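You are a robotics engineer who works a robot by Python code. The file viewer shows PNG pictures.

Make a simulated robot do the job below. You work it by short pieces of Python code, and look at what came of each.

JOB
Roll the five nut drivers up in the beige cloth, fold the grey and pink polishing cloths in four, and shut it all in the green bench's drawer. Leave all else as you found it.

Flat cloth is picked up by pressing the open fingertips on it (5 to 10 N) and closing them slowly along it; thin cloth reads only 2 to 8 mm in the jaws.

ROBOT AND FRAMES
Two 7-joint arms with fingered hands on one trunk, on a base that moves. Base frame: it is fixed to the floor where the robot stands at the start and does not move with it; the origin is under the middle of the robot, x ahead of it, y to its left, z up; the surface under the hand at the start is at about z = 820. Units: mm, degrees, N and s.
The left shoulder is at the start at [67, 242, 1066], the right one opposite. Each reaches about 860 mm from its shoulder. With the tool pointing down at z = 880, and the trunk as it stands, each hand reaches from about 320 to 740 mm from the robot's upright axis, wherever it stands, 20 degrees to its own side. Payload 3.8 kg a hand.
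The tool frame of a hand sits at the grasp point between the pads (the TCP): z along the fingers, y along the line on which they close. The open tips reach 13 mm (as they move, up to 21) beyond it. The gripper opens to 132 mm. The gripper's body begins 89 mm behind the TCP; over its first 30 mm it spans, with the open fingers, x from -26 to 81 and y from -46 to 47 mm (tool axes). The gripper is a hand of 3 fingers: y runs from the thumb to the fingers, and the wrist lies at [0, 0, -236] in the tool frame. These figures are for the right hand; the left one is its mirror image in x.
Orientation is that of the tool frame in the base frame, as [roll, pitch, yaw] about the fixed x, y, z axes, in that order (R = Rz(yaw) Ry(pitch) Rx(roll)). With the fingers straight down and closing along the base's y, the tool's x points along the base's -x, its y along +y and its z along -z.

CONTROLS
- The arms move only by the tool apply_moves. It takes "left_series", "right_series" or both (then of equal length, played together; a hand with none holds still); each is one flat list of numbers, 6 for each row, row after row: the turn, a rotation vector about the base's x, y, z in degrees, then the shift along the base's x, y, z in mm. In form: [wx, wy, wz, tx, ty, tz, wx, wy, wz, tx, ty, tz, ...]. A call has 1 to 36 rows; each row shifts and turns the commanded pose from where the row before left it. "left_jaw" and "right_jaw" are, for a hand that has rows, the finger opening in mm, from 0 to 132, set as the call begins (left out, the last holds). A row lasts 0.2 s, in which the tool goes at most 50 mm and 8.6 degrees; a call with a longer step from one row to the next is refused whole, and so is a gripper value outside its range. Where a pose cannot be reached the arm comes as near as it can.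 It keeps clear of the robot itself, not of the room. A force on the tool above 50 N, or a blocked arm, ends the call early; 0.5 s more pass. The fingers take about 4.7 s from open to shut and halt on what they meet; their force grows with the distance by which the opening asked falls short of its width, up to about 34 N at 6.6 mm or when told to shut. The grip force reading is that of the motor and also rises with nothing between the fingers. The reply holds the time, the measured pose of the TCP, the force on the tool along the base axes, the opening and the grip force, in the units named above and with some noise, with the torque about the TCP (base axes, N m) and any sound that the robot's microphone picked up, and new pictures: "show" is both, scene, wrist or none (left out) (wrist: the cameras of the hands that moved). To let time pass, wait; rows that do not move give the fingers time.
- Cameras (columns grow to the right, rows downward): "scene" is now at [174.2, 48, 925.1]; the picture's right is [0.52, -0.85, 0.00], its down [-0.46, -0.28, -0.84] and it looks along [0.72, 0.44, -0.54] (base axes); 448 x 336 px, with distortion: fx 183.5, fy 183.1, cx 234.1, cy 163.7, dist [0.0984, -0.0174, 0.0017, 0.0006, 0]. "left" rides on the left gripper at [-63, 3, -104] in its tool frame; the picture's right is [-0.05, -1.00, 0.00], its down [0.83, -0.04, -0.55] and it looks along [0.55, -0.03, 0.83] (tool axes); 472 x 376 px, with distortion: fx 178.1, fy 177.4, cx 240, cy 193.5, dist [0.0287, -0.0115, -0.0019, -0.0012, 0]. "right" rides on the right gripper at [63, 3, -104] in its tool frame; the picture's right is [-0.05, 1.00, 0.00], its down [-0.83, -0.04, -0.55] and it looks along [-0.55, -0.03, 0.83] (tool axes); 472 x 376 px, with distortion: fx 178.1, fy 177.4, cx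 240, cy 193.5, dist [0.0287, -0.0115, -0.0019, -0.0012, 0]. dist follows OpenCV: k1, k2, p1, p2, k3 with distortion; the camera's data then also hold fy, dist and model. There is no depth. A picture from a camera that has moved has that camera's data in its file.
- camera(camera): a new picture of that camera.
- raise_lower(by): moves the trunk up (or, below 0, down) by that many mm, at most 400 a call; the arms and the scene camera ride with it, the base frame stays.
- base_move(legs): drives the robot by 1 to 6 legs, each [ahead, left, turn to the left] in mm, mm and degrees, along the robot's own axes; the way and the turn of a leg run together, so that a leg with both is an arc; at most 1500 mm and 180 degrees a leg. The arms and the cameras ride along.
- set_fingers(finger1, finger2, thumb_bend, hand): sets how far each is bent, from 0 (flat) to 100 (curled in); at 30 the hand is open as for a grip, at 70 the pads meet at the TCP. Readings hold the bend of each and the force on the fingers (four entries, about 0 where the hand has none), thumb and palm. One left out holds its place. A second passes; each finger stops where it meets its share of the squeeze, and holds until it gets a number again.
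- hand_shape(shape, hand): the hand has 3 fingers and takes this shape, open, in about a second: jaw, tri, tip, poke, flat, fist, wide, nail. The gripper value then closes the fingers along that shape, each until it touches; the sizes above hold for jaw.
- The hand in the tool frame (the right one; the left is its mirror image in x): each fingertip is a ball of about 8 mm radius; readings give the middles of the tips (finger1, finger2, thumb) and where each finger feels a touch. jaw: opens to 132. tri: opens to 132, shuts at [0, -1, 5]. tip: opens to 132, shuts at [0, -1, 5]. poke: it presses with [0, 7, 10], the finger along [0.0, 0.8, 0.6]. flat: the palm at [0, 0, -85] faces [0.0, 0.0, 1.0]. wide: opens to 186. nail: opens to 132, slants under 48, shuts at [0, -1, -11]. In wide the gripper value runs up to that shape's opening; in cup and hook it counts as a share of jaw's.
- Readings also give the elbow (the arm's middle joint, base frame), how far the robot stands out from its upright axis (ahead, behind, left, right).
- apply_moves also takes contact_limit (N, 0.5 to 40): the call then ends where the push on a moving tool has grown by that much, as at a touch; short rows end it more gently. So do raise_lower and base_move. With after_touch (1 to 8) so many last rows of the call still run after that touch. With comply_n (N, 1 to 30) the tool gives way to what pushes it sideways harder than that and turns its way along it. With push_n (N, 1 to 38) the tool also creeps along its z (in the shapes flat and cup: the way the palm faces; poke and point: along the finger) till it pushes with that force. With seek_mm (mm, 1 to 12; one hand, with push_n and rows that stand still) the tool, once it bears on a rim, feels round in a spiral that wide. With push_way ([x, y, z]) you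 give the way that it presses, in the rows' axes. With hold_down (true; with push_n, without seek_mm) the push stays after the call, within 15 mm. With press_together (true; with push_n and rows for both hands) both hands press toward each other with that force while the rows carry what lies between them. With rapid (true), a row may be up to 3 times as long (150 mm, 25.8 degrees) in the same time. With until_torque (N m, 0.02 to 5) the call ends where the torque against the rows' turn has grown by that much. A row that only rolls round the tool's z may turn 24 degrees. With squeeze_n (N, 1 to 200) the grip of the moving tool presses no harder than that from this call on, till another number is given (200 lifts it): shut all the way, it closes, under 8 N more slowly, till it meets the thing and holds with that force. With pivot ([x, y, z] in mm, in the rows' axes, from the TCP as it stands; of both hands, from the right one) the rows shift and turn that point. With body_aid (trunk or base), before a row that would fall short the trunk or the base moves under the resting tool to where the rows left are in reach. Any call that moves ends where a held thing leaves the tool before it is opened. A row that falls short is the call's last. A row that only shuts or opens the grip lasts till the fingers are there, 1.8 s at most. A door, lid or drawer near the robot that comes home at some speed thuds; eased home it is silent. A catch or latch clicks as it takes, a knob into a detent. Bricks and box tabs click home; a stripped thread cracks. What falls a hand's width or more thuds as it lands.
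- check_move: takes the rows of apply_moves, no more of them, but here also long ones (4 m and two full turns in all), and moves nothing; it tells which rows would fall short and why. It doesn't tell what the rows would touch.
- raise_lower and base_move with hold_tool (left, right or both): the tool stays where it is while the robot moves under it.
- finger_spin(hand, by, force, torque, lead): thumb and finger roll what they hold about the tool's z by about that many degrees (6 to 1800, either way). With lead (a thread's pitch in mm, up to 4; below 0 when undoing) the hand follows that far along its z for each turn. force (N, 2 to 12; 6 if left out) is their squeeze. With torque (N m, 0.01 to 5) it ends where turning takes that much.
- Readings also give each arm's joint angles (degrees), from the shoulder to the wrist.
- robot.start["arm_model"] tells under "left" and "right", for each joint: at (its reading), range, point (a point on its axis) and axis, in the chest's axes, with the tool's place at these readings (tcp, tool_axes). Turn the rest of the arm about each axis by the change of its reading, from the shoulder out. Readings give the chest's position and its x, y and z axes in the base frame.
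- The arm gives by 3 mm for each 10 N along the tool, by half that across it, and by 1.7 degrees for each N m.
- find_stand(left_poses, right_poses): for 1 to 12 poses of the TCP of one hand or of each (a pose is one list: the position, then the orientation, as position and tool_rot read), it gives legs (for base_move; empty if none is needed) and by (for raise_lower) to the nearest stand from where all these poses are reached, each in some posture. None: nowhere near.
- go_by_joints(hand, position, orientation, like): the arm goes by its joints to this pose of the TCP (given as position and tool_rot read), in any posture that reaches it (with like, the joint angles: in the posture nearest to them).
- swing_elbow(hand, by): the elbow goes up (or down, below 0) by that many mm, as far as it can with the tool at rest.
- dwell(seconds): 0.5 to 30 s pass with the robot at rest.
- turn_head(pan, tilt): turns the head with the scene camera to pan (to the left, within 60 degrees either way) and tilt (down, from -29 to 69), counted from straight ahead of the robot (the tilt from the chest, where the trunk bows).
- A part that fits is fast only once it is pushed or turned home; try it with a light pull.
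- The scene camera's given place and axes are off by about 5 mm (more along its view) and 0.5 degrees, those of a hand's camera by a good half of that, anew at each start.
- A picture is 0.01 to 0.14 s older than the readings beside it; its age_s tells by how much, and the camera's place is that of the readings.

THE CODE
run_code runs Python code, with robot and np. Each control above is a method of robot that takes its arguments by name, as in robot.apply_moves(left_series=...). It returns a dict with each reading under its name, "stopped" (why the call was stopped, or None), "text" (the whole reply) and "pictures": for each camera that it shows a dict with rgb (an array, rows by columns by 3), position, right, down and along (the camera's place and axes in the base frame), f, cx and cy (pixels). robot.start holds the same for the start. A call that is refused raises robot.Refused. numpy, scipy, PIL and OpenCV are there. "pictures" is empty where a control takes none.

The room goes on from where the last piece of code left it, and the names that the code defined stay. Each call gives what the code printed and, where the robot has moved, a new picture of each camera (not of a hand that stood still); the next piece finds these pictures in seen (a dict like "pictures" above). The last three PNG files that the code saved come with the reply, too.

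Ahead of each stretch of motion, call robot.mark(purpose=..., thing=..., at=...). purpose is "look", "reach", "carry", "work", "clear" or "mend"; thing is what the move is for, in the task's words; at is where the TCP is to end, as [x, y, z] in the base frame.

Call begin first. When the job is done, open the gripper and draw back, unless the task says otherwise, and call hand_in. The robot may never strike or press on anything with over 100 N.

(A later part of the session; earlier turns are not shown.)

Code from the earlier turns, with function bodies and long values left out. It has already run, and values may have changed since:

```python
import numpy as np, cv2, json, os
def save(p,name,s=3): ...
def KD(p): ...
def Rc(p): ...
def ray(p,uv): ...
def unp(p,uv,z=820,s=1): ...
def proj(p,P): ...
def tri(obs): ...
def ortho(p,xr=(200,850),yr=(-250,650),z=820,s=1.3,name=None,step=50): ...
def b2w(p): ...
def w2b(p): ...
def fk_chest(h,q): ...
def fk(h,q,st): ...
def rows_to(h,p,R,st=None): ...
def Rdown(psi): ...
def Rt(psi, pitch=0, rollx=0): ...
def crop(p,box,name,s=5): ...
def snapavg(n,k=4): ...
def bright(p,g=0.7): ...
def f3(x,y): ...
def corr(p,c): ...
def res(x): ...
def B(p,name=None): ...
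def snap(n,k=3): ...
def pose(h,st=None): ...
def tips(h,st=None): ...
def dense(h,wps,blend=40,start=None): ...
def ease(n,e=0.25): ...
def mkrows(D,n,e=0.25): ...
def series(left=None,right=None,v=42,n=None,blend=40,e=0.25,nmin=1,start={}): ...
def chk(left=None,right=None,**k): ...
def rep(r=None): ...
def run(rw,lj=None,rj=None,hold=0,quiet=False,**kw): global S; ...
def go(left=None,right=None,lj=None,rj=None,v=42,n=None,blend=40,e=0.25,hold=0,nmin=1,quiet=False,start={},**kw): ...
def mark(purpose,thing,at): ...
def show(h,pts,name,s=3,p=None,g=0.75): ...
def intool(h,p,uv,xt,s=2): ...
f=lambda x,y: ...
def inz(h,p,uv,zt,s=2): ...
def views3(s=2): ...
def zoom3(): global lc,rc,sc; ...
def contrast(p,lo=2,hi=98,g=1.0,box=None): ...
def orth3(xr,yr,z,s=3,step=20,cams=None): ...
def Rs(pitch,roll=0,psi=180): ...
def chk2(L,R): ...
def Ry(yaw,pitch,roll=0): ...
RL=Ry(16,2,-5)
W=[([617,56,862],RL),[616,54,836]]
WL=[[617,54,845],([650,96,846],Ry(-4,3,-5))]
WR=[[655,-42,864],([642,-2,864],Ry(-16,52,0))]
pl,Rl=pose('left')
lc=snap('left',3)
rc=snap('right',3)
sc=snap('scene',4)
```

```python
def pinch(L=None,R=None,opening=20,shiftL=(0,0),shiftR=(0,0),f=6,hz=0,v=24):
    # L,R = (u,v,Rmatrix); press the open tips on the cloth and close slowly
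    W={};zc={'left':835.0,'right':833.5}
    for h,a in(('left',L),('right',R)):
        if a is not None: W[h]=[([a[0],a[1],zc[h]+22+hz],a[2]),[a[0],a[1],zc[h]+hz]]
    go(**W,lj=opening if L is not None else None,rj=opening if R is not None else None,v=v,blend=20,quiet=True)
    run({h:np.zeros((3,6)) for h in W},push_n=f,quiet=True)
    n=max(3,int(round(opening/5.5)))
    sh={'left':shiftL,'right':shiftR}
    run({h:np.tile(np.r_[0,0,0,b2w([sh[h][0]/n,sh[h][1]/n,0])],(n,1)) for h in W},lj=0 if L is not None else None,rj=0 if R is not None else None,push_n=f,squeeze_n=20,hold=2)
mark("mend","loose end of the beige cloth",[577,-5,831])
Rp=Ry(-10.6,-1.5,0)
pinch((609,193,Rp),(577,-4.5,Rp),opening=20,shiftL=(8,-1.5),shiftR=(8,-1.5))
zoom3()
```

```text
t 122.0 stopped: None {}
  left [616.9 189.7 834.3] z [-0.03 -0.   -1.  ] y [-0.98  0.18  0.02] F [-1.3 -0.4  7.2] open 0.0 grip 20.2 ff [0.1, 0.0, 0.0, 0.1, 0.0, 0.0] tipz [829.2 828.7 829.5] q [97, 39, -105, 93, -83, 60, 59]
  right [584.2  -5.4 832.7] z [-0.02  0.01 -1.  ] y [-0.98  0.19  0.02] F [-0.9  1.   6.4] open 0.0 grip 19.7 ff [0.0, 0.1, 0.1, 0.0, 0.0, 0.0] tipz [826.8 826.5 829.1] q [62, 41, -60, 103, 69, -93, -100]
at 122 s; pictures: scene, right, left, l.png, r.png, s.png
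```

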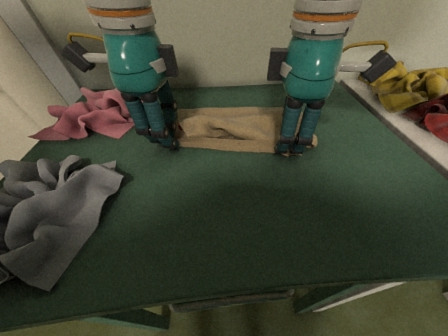

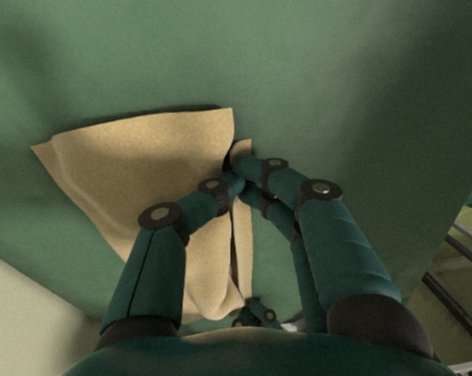

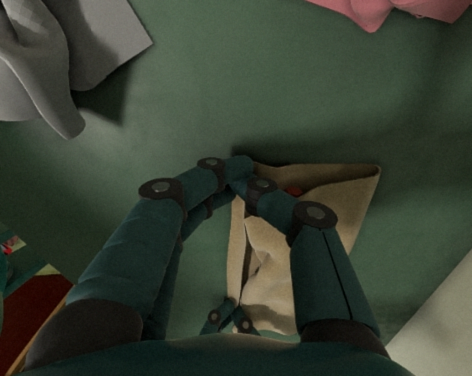

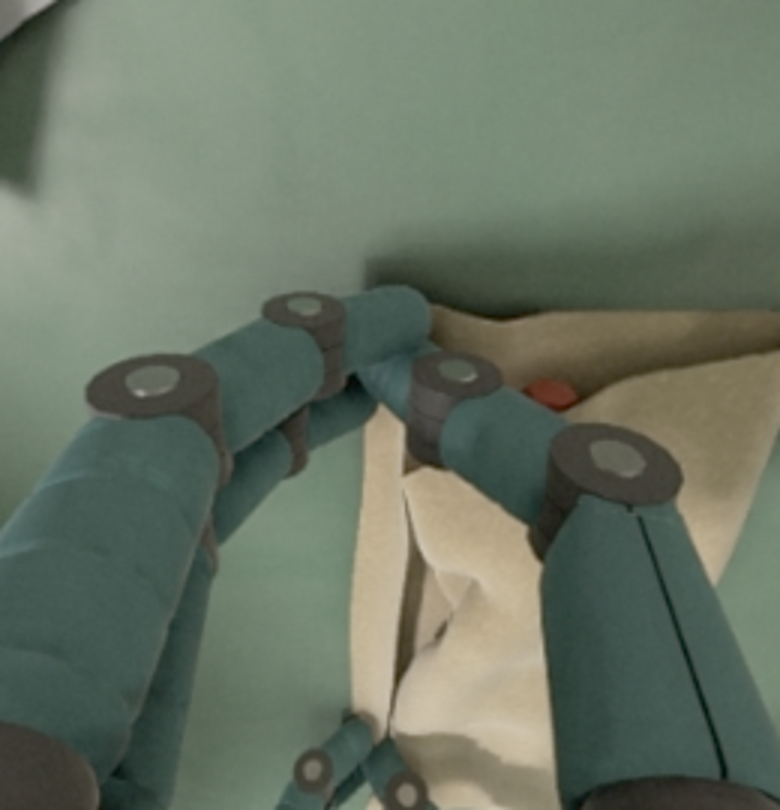

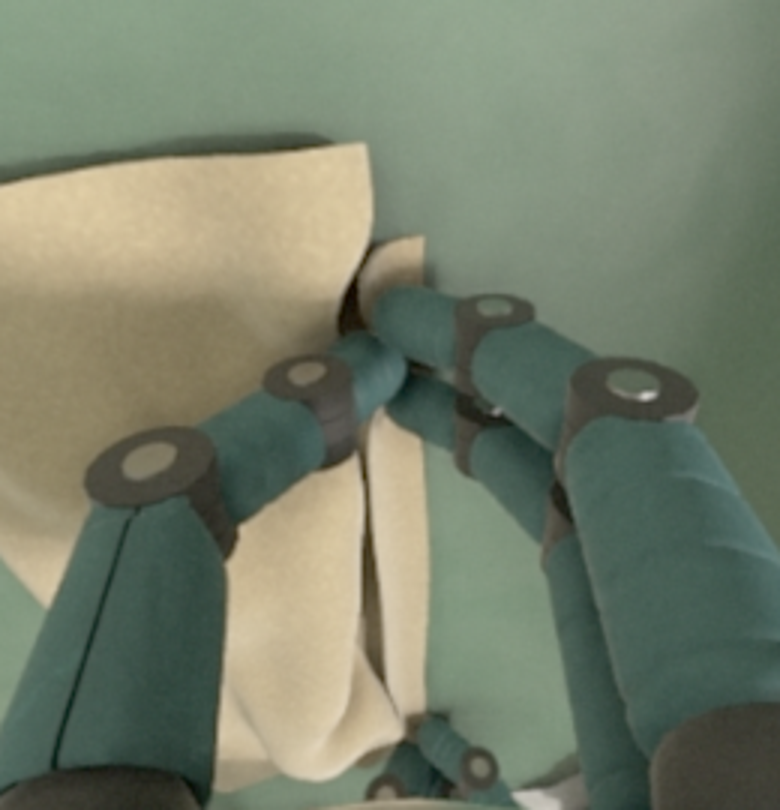

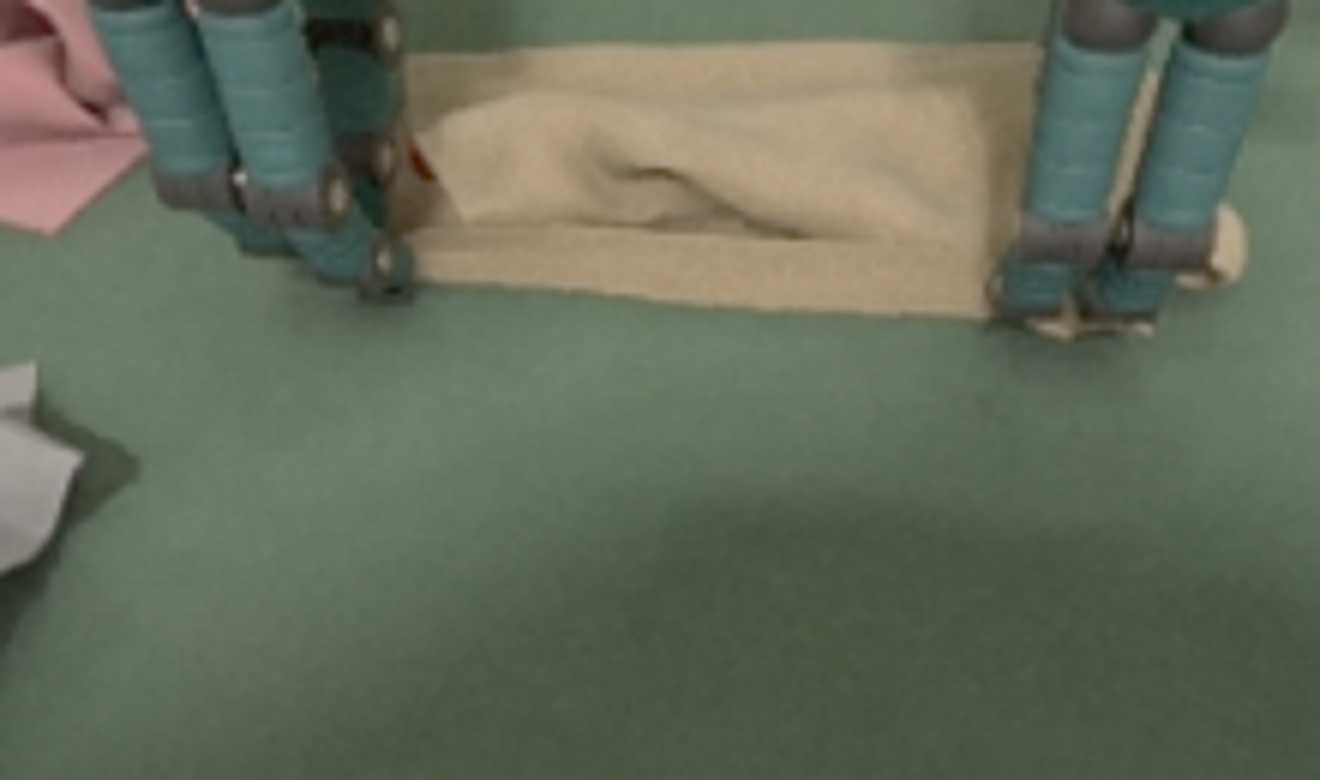

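```python
mark("mend","beige cloth, unroll",[610,5,960])
go(left=[[612,192,860],([612,200,960],Rs(10,0))],right=[[586,-4,858],([614,4,958],Rs(10,0))],v=14,blend=30)
lc=snap('left',3);rc=snap('right',3);sc=snap('scene',4)
save(contrast(lc,g=.8),'l.png',2);save(contrast(rc,g=.8),'r.png',2);save(bright(sc),'s.png',2)
```

```text
t 125.1 stopped: None {}
  left [612.8 201.2 957.3] z [ 0.17  0.   -0.98] y [-0.98 -0.   -0.17] F [ 0.3 -0.5  0. ] open 0.0 grip 20.2 ff [0.0, 0.0, 0.1, 0.0, 0.1, 0.1] tipz [955.7 949.7 953.8] q [112, 51, -103, 111, -87, 63, 82]
  right [614.3   3.4 955.4] z [ 0.17 -0.   -0.99] y [-0.99 -0.   -0.17] F [-0.1  0.  -0.3] open 0.0 grip 19.5 ff [0.0, 0.0, 0.1, 0.0, 0.0, 0.1] tipz [949.1 948.4 953.3] q [74, 45, -55, 111, 72, -100, -104]
at 125 s; pictures: scene, right, left, l.png, r.png, s.png
```

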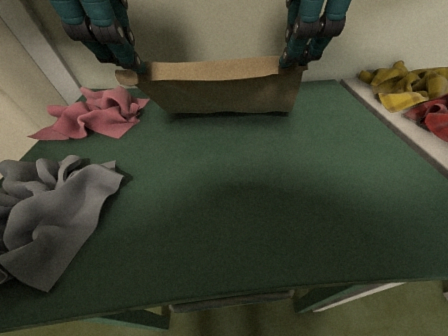

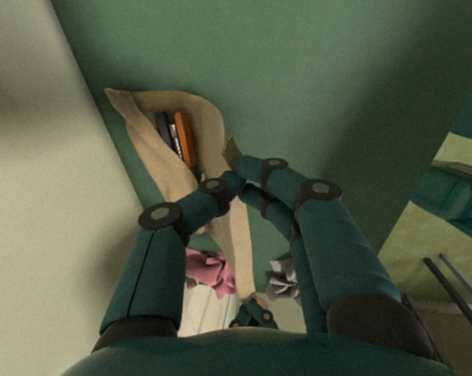

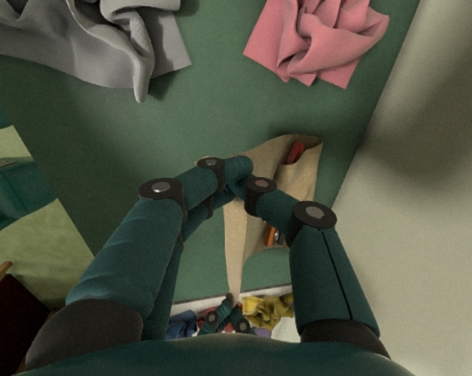

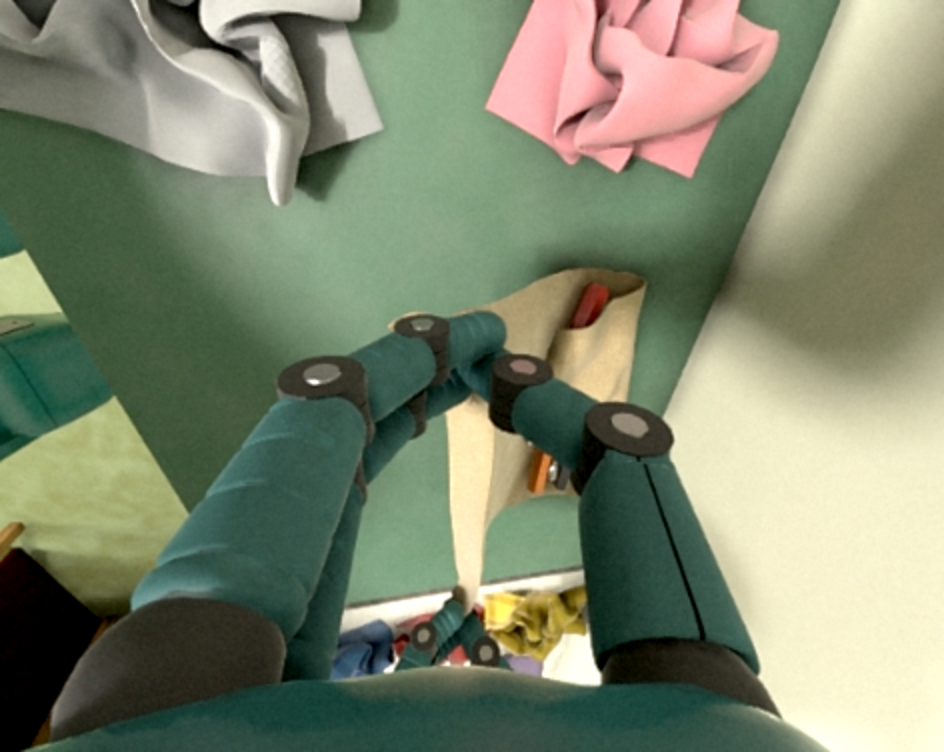

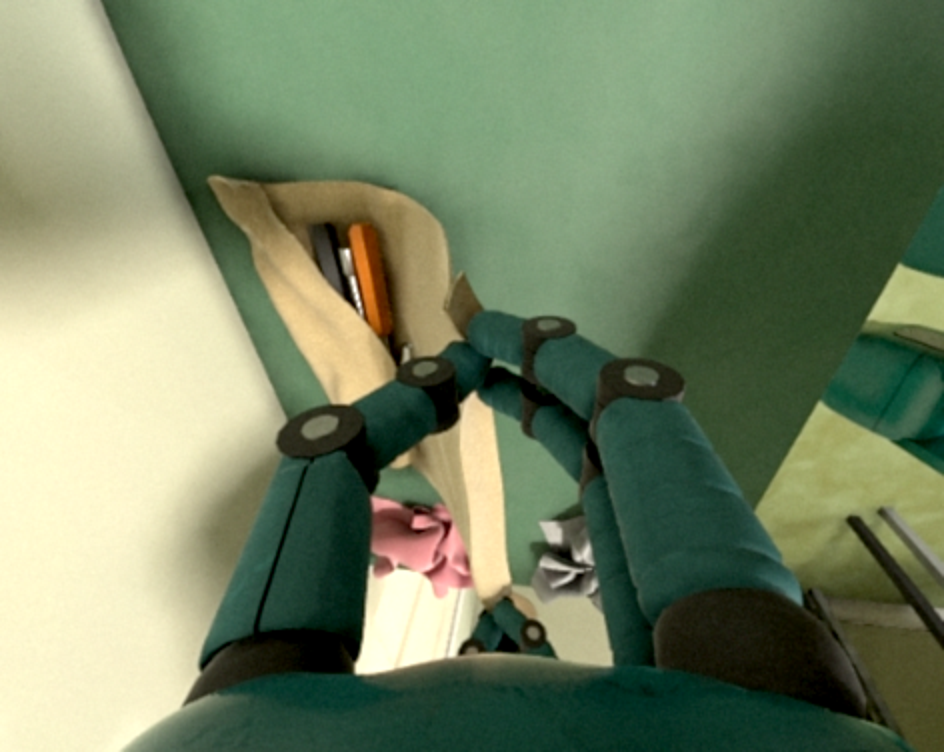

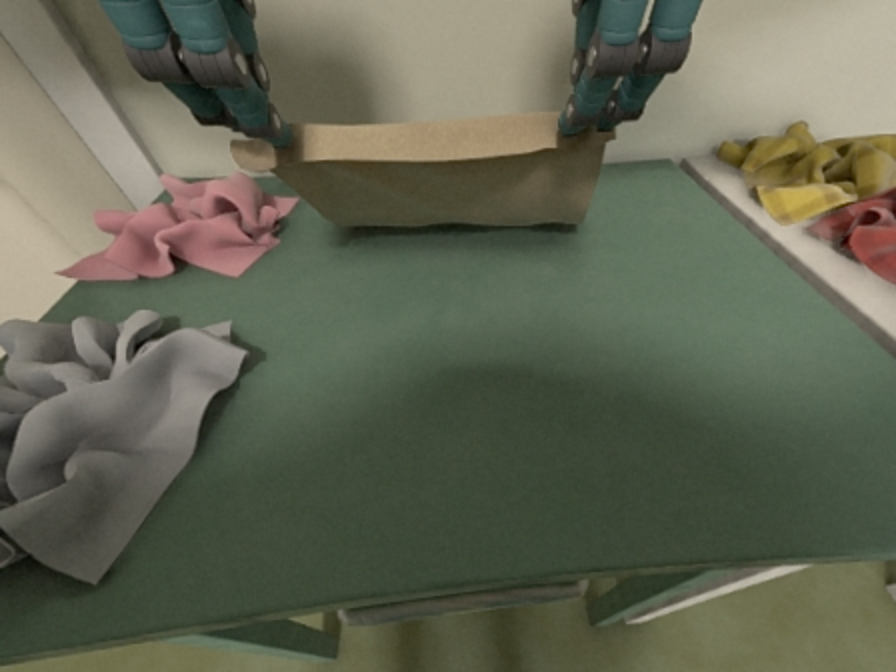

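```python
mark("mend","beige cloth, lay flat",[450,3,836])
go(left=[[592,201,912],([545,200,846],Rs(2,0)),[500,199,840],[450,199,838]],right=[[594,4,910],([547,3,844],Rs(2,0)),[502,2,838],[452,2,836]],v=16,blend=30)
lc=snap('left',3);rc=snap('right',3);sc=snap('scene',4)
save(contrast(lc,g=.8),'l.png',2);save(contrast(rc,g=.8),'r.png',2);save(bright(sc),'s.png',3)
```

```text
t 129.4 stopped: None {}
  left [450.1 199.8 838.1] z [ 0.03  0.   -1.  ] y [-1.   -0.   -0.03] F [ 0.7 -0.5  0.7] open 0.0 grip 20.1 ff [0.0, 0.0, 0.0, 0.1, 0.0, 0.0] tipz [836.1 831.3 834. ] q [100, 43, -110, 131, -109, 59, 112]
  right [451.5   2.5 836.3] z [ 0.03 -0.   -1.  ] y [-1.   -0.   -0.03] F [0.2 0.4 0.3] open 0.0 grip 19.7 ff [0.0, 0.1, 0.0, 0.1, 0.0, 0.0] tipz [830.3 829.7 833.2] q [57, 44, -66, 132, 61, -98, -86]
at 129 s; pictures: scene, right, left, l.png, r.png, s.png
```

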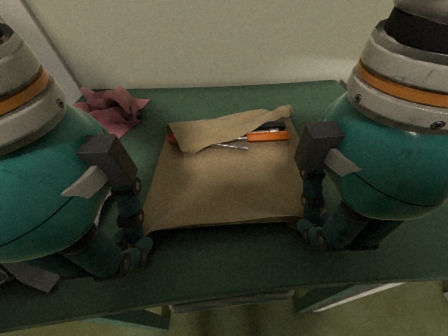

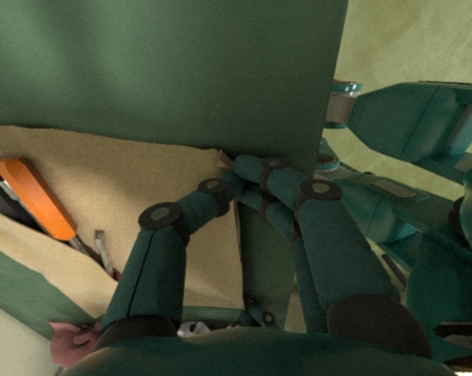

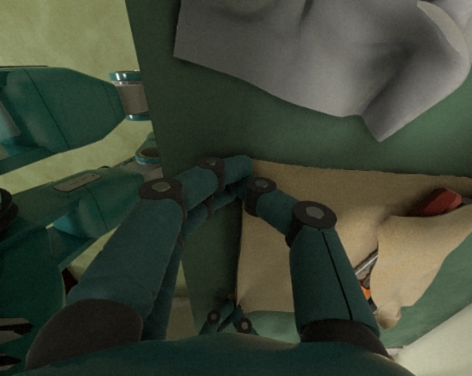

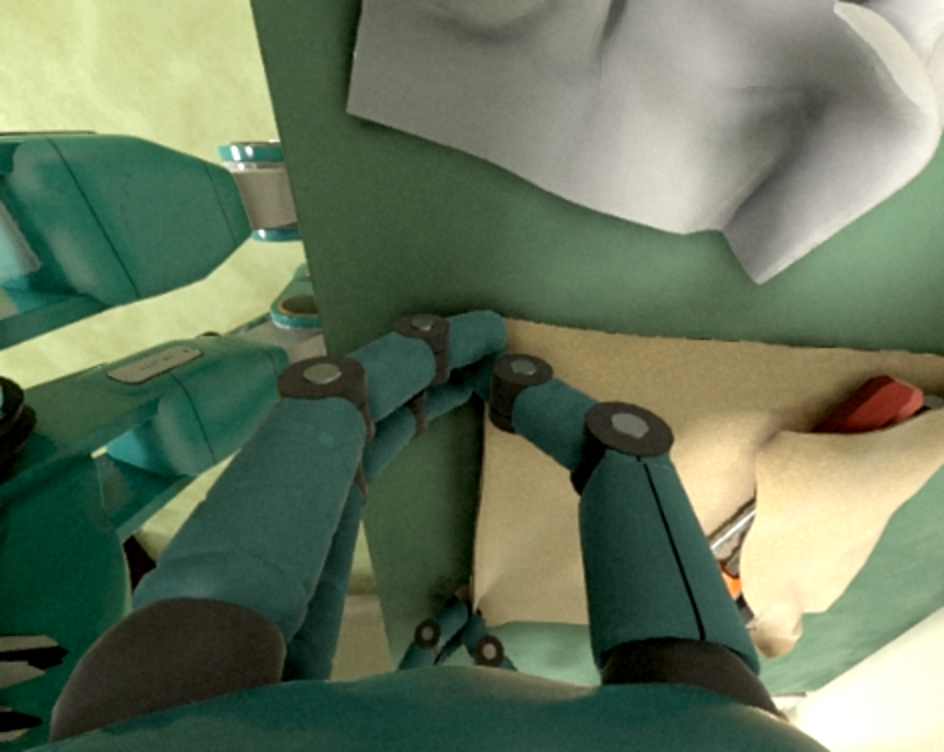

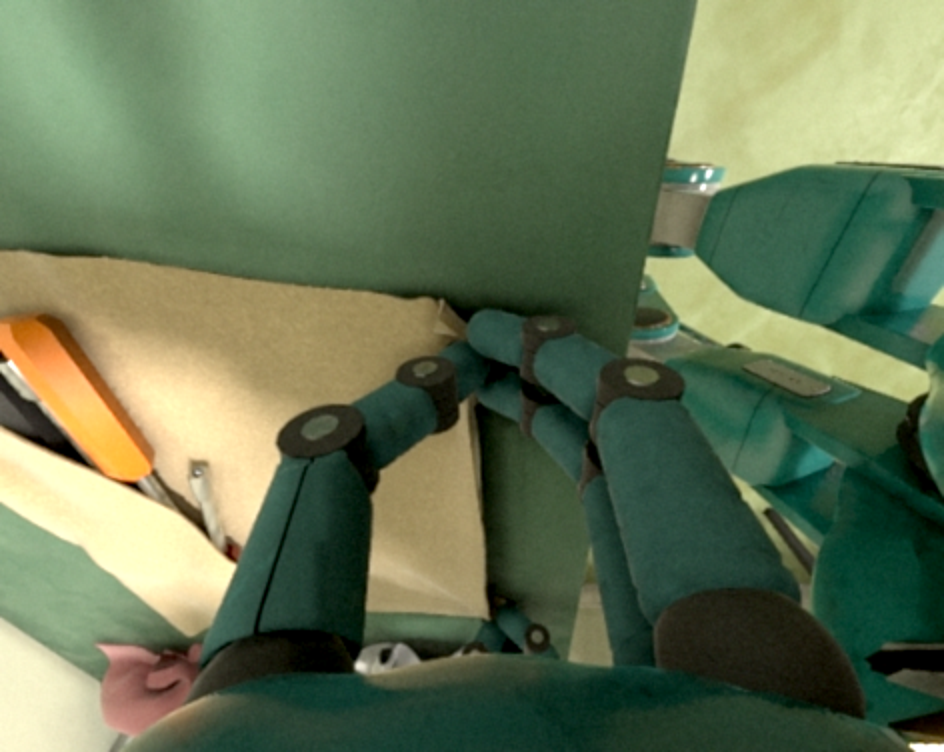

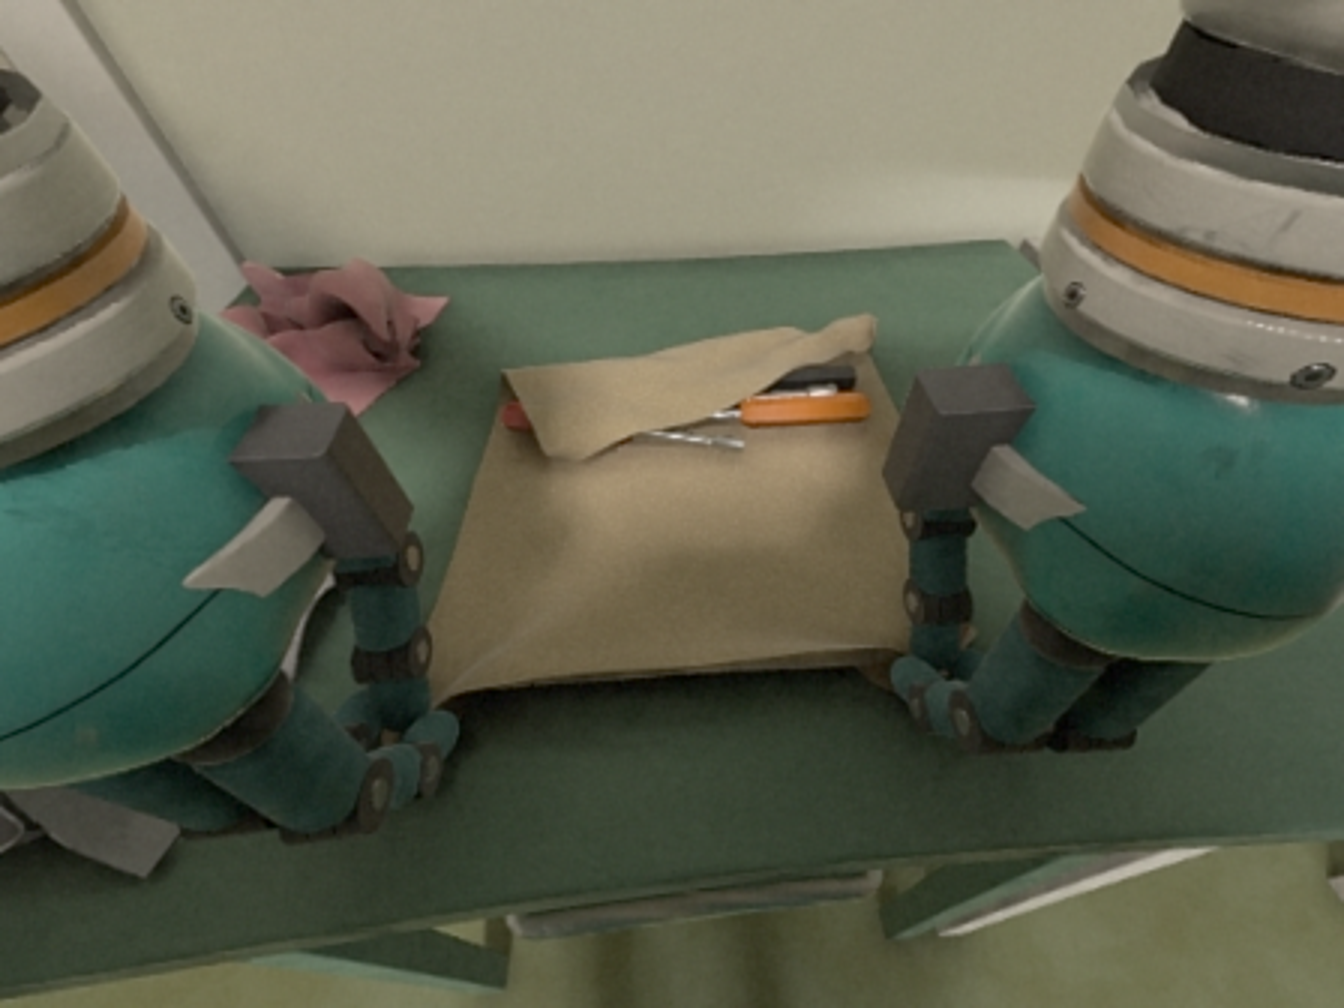

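```python
mark("mend","beige cloth, lay flat",[458,2,850])
go(left=[([456,199,858],Rs(12,0))],right=[([458,2,856],Rs(12,0))],v=12,quiet=True)
go(left=[[464,199,850]],right=[[466,2,848]],lj=22,rj=22,n=5,e=0,quiet=True)
go(left=[[462,203,885],([560,215,915],Rs(0,0))],right=[[464,-2,885],([560,-12,915],Rs(0,0))],v=26,blend=30)
lc=snap('left',3);rc=snap('right',3);sc=snap('scene',4)
orth3((410,760),(-100,270),826,s=2.8)
```

```text
t 134.4 stopped: None {}
  left [560.  215.3 915. ] z [ 0.01 -0.   -1.  ] y [-1.    0.   -0.01] F [-0.2 -0.1  0.2] open 22.8 grip 0.0 ff [0.0, 0.0, 0.1, 0.0, 0.0, 0.0] tipz [909.8 909.5 911.2] q [108, 52, -105, 115, -83, 61, 80]
  right [560.5 -11.8 916.1] z [-0.  0. -1.] y [-1.  0.  0.] F [-0.2 -0.  -0.4] open 21.7 grip 0.0 ff [0.2, 0.0, 0.0, 0.0, 0.1, 0.0] tipz [910.3 911.4 911.7] q [72, 49, -60, 115, 80, -96, -102]
at 134 s; pictures: scene, right, left, o_l.png, o_r.png, o_s.png
```

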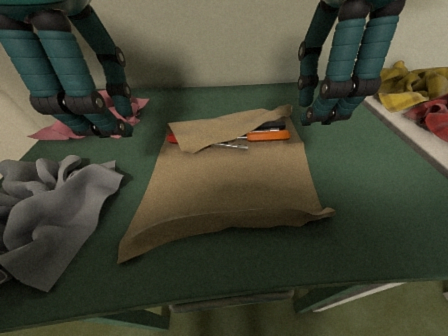

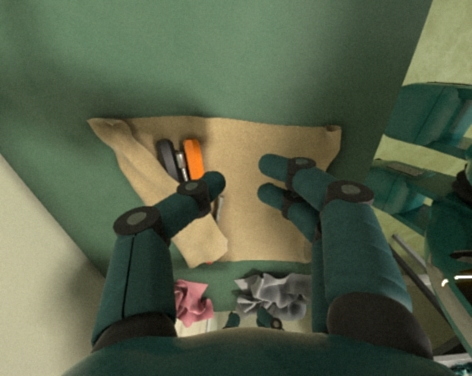

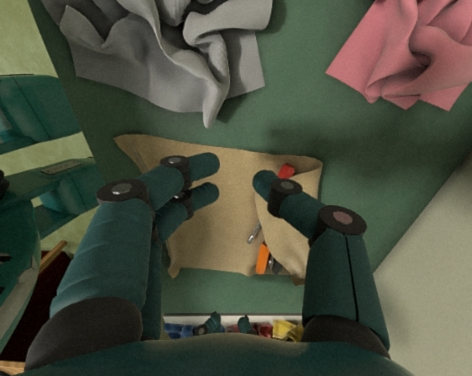

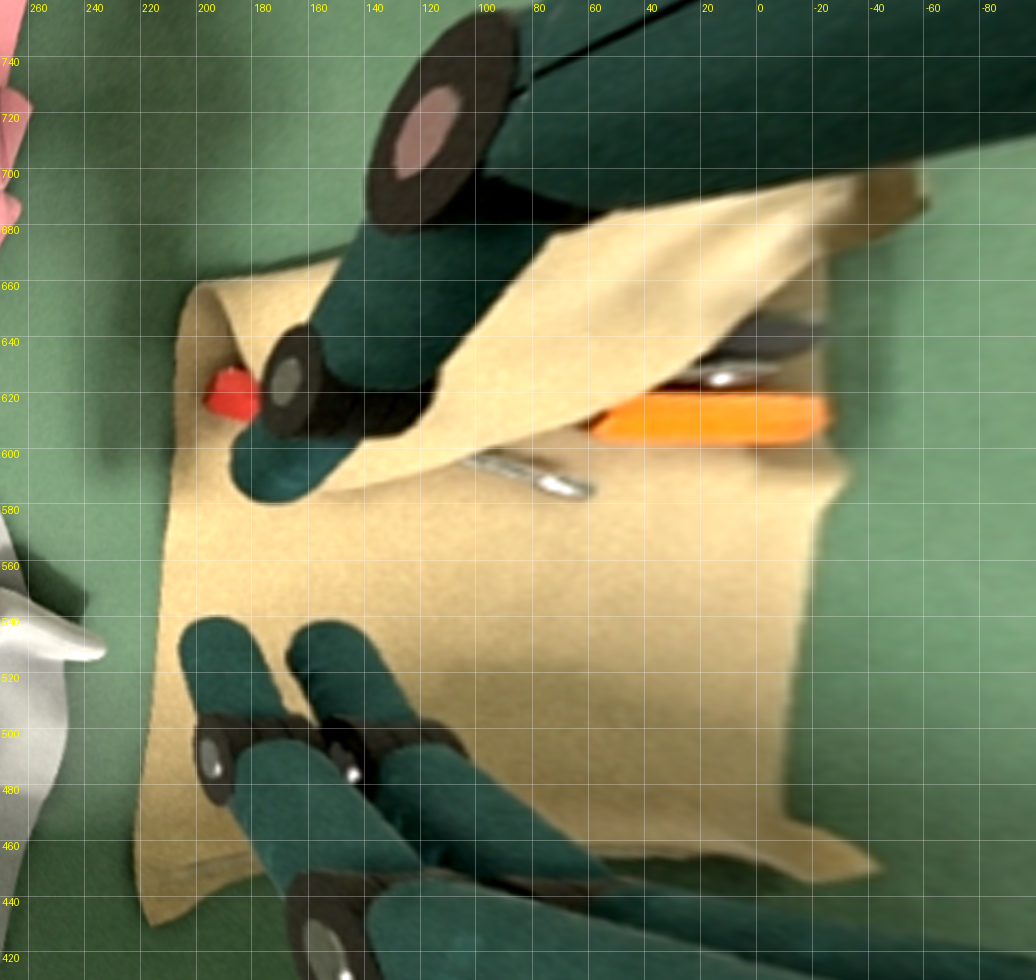

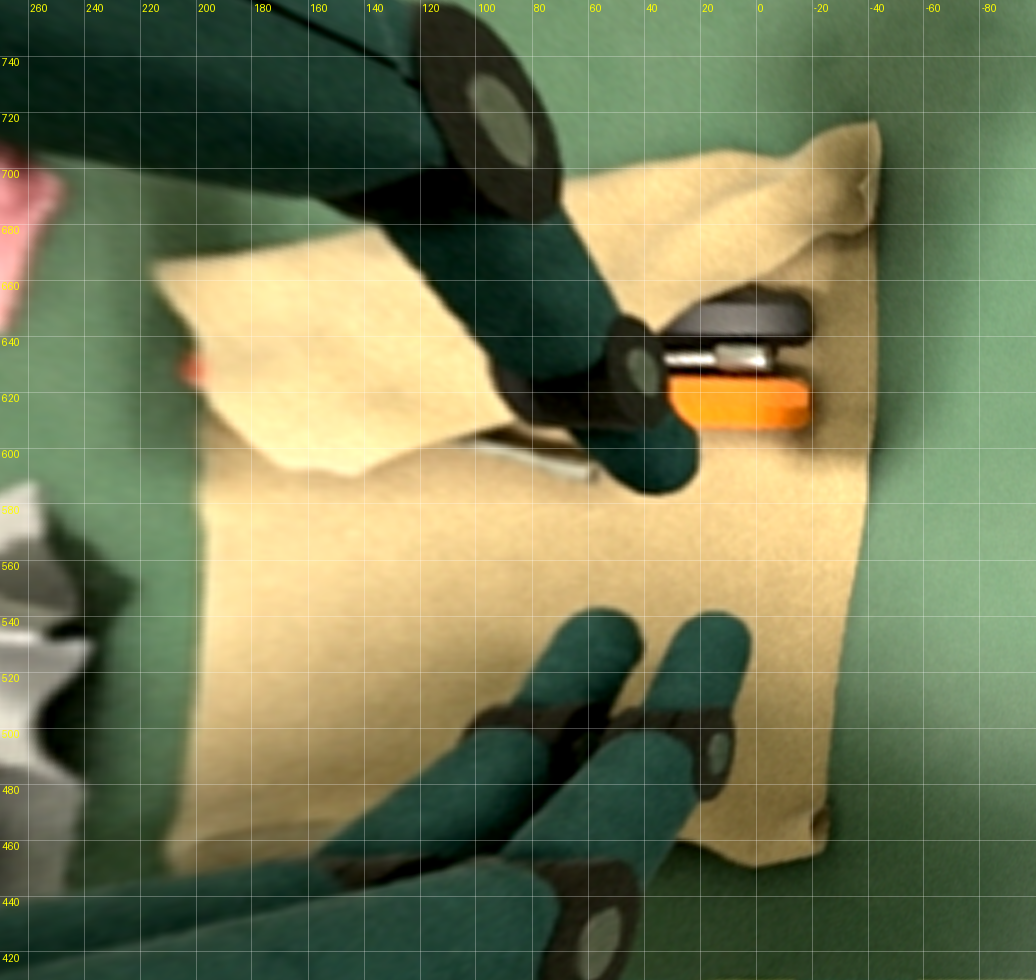

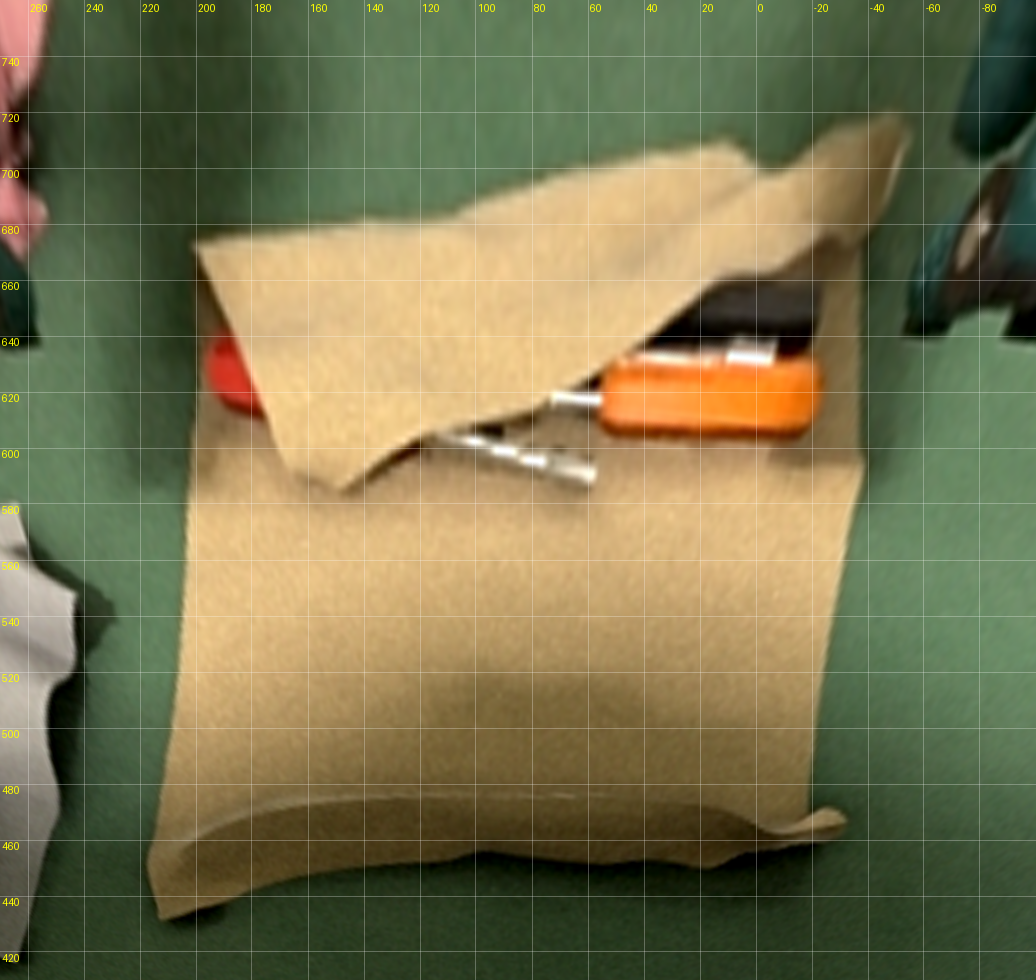

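```python
RLp=Ry(-104,20,0); off=RLp@np.array([0,45.5,5.])
RRp=Ry(22,0,0)
a0=np.array([627,219,831.5])-off; a1=np.array([615.5,170,831.5])-off
WL=[(a0+[0,0,45],RLp),a0];WR=[([634,-44,872],RRp),[634.5,-44,835]]
print(a0,a1,chk(left=WL+[a1],right=WR+[[634.5,-8,835]]))
mark("mend","nut drivers, push them to the middle of the cloth",[634.5,-8,835])
go(left=WL,right=WR,lj=75,rj=14,v=28,blend=20)
lc=snap('left',3);rc=snap('right',3);sc=snap('scene',4)
save(contrast(lc,g=.8),'l.png',2);save(contrast(rc,g=.8),'r.png',2);crop(contrast(sc,g=.8),(120,70,340,190),'s.png',6)
```

```text
[617.07 179.17 851.76] [605.57 130.17 851.76] every row is in reach
t 139.9 stopped: None {}
  left [617.3 179.2 852.9] z [-0.08 -0.33 -0.94] y [ 0.23  0.91 -0.34] F [0.3 0.2 0.8] open 75.1 grip 0.0 ff [0.1, 0.0, 0.0, 0.0, 0.0, 0.0] tipz [832.6 832.9 864.8] q [88, 49, -94, 95, -74, 53, -49]
  right [634.7 -44.6 834.1] z [ 0. -0. -1.] y [-0.93 -0.37 -0.  ] F [-0.   0.3  0. ] open 14.6 grip 0.1 ff [0.0, 0.0, 0.0, 0.0, 0.0, 0.0] tipz [829.1 829.1 830.4] q [68, 46, -66, 95, 74, -86, -141]
at 140 s; pictures: scene, right, left, l.png, r.png, s.png
```

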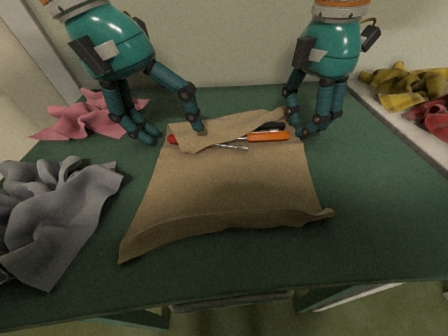

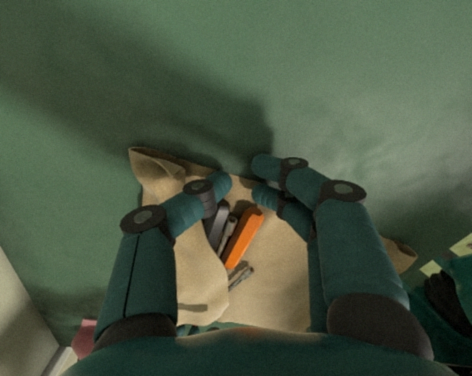

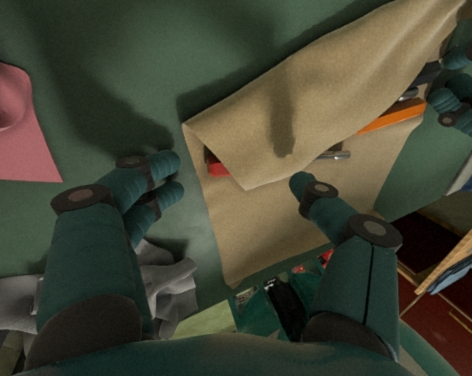

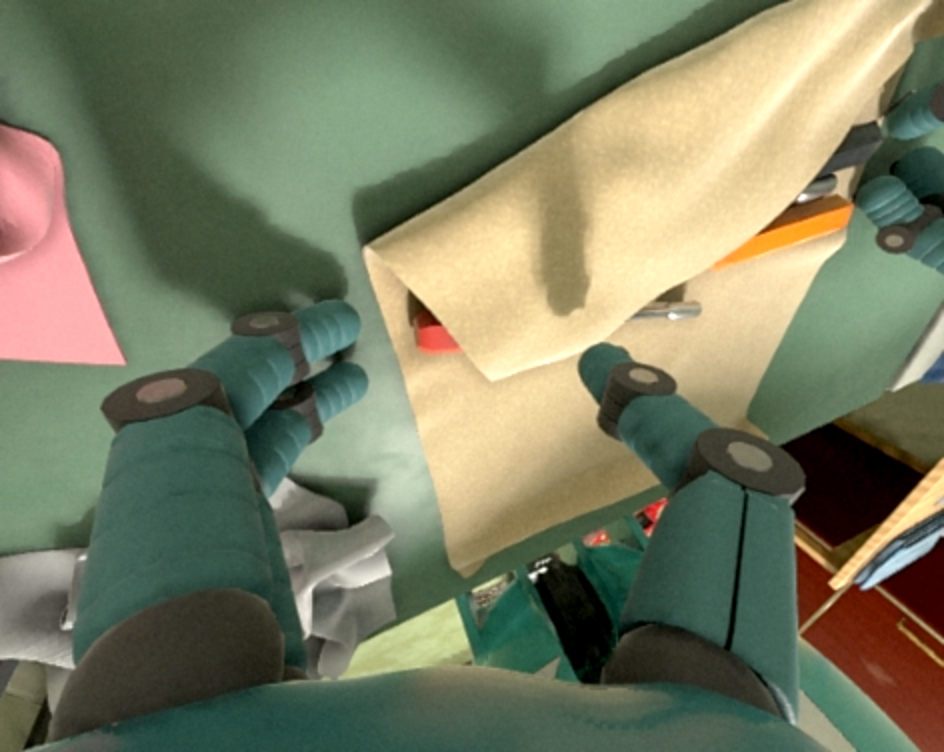

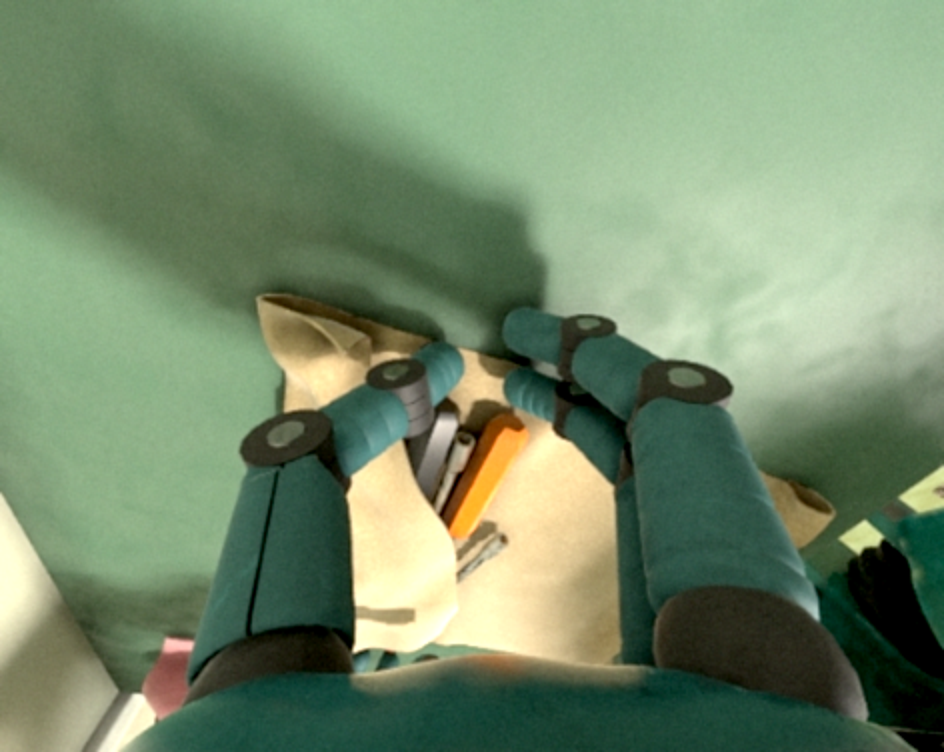

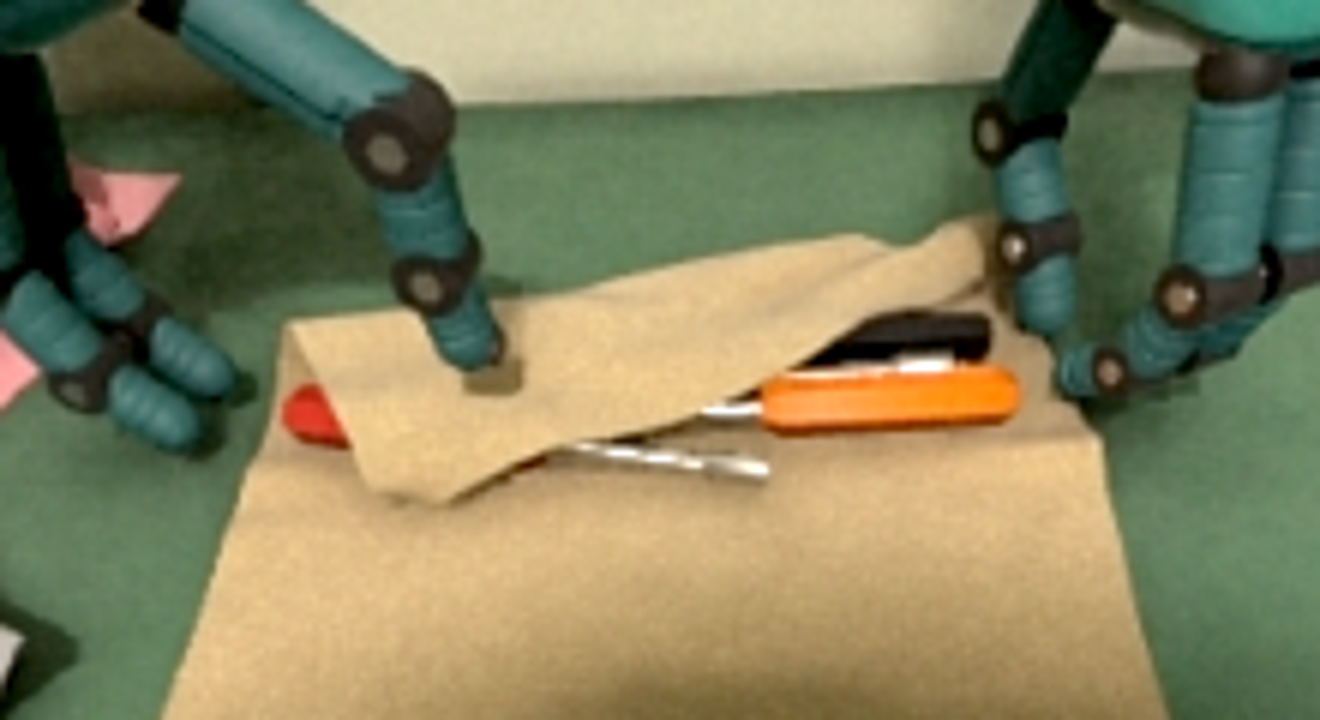

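```python
e=unp(lc,[(417,335)],828,2)[0];t=tips('left');print(e,t[:2].mean(0), unp(lc,[(698,310)],826,2))
print(unp(rc,[(515,422),(449,410)],828,2),tips('right'))
pl=pose('left')[0]; d=np.array([-0.2,-0.98,0]); 
lat=(e-t[:2].mean(0)); lat[2]=0; along=lat@d; lat=lat-along*d; print(along,lat)
go(left=[pl+lat+d*8-[0,0,1],pl+lat+d*(along-6+33)-[0,0,1]],right=[[634.5,-36,835],[634.5,-8,835]],v=7,blend=5)
lc=snap('left',3);rc=snap('right',3);sc=snap('scene',4)
save(contrast(lc,g=.8),'l.png',2);save(contrast(rc,g=.8),'r.png',2);crop(contrast(sc,g=.8),(120,70,340,190),'s.png',6)
```

```text
[625.3  191.67 828.  ] [627.58 218.19 832.73] [[588.    54.27 826.  ]]
[[613.98 -22.36 828.  ]
 [640.78 -19.44 828.  ]] [[624.68 -61.19 829.11]
 [616.84 -38.36 829.13]
 [649.04 -38.62 830.43]]
26.44376042237176 [ 3.01 -0.6   0.  ]
t 142.2 stopped: None {}
  left [609.8 126.  851.1] z [-0.08 -0.33 -0.94] y [ 0.23  0.91 -0.34] F [-0.1  0.4  0. ] open 75.4 grip 0.0 ff [0.1, 0.2, 0.0, 0.0, 0.0, 0.0] tipz [830.8 831.2 862.9] q [89, 42, -94, 93, -77, 52, -42]
  right [634.5  -7.9 833.9] z [ 0. -0. -1.] y [-0.93 -0.37 -0.  ] F [-0.2 -0.1 -0.1] open 14.7 grip 0.0 ff [0.0, 0.4, 0.0, 0.1, 0.2, 0.0] tipz [828.9 829.5 830.2] q [69, 41, -66, 93, 73, -87, -138]
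at 142 s; pictures: scene, right, left, l.png, r.png, s.png
```

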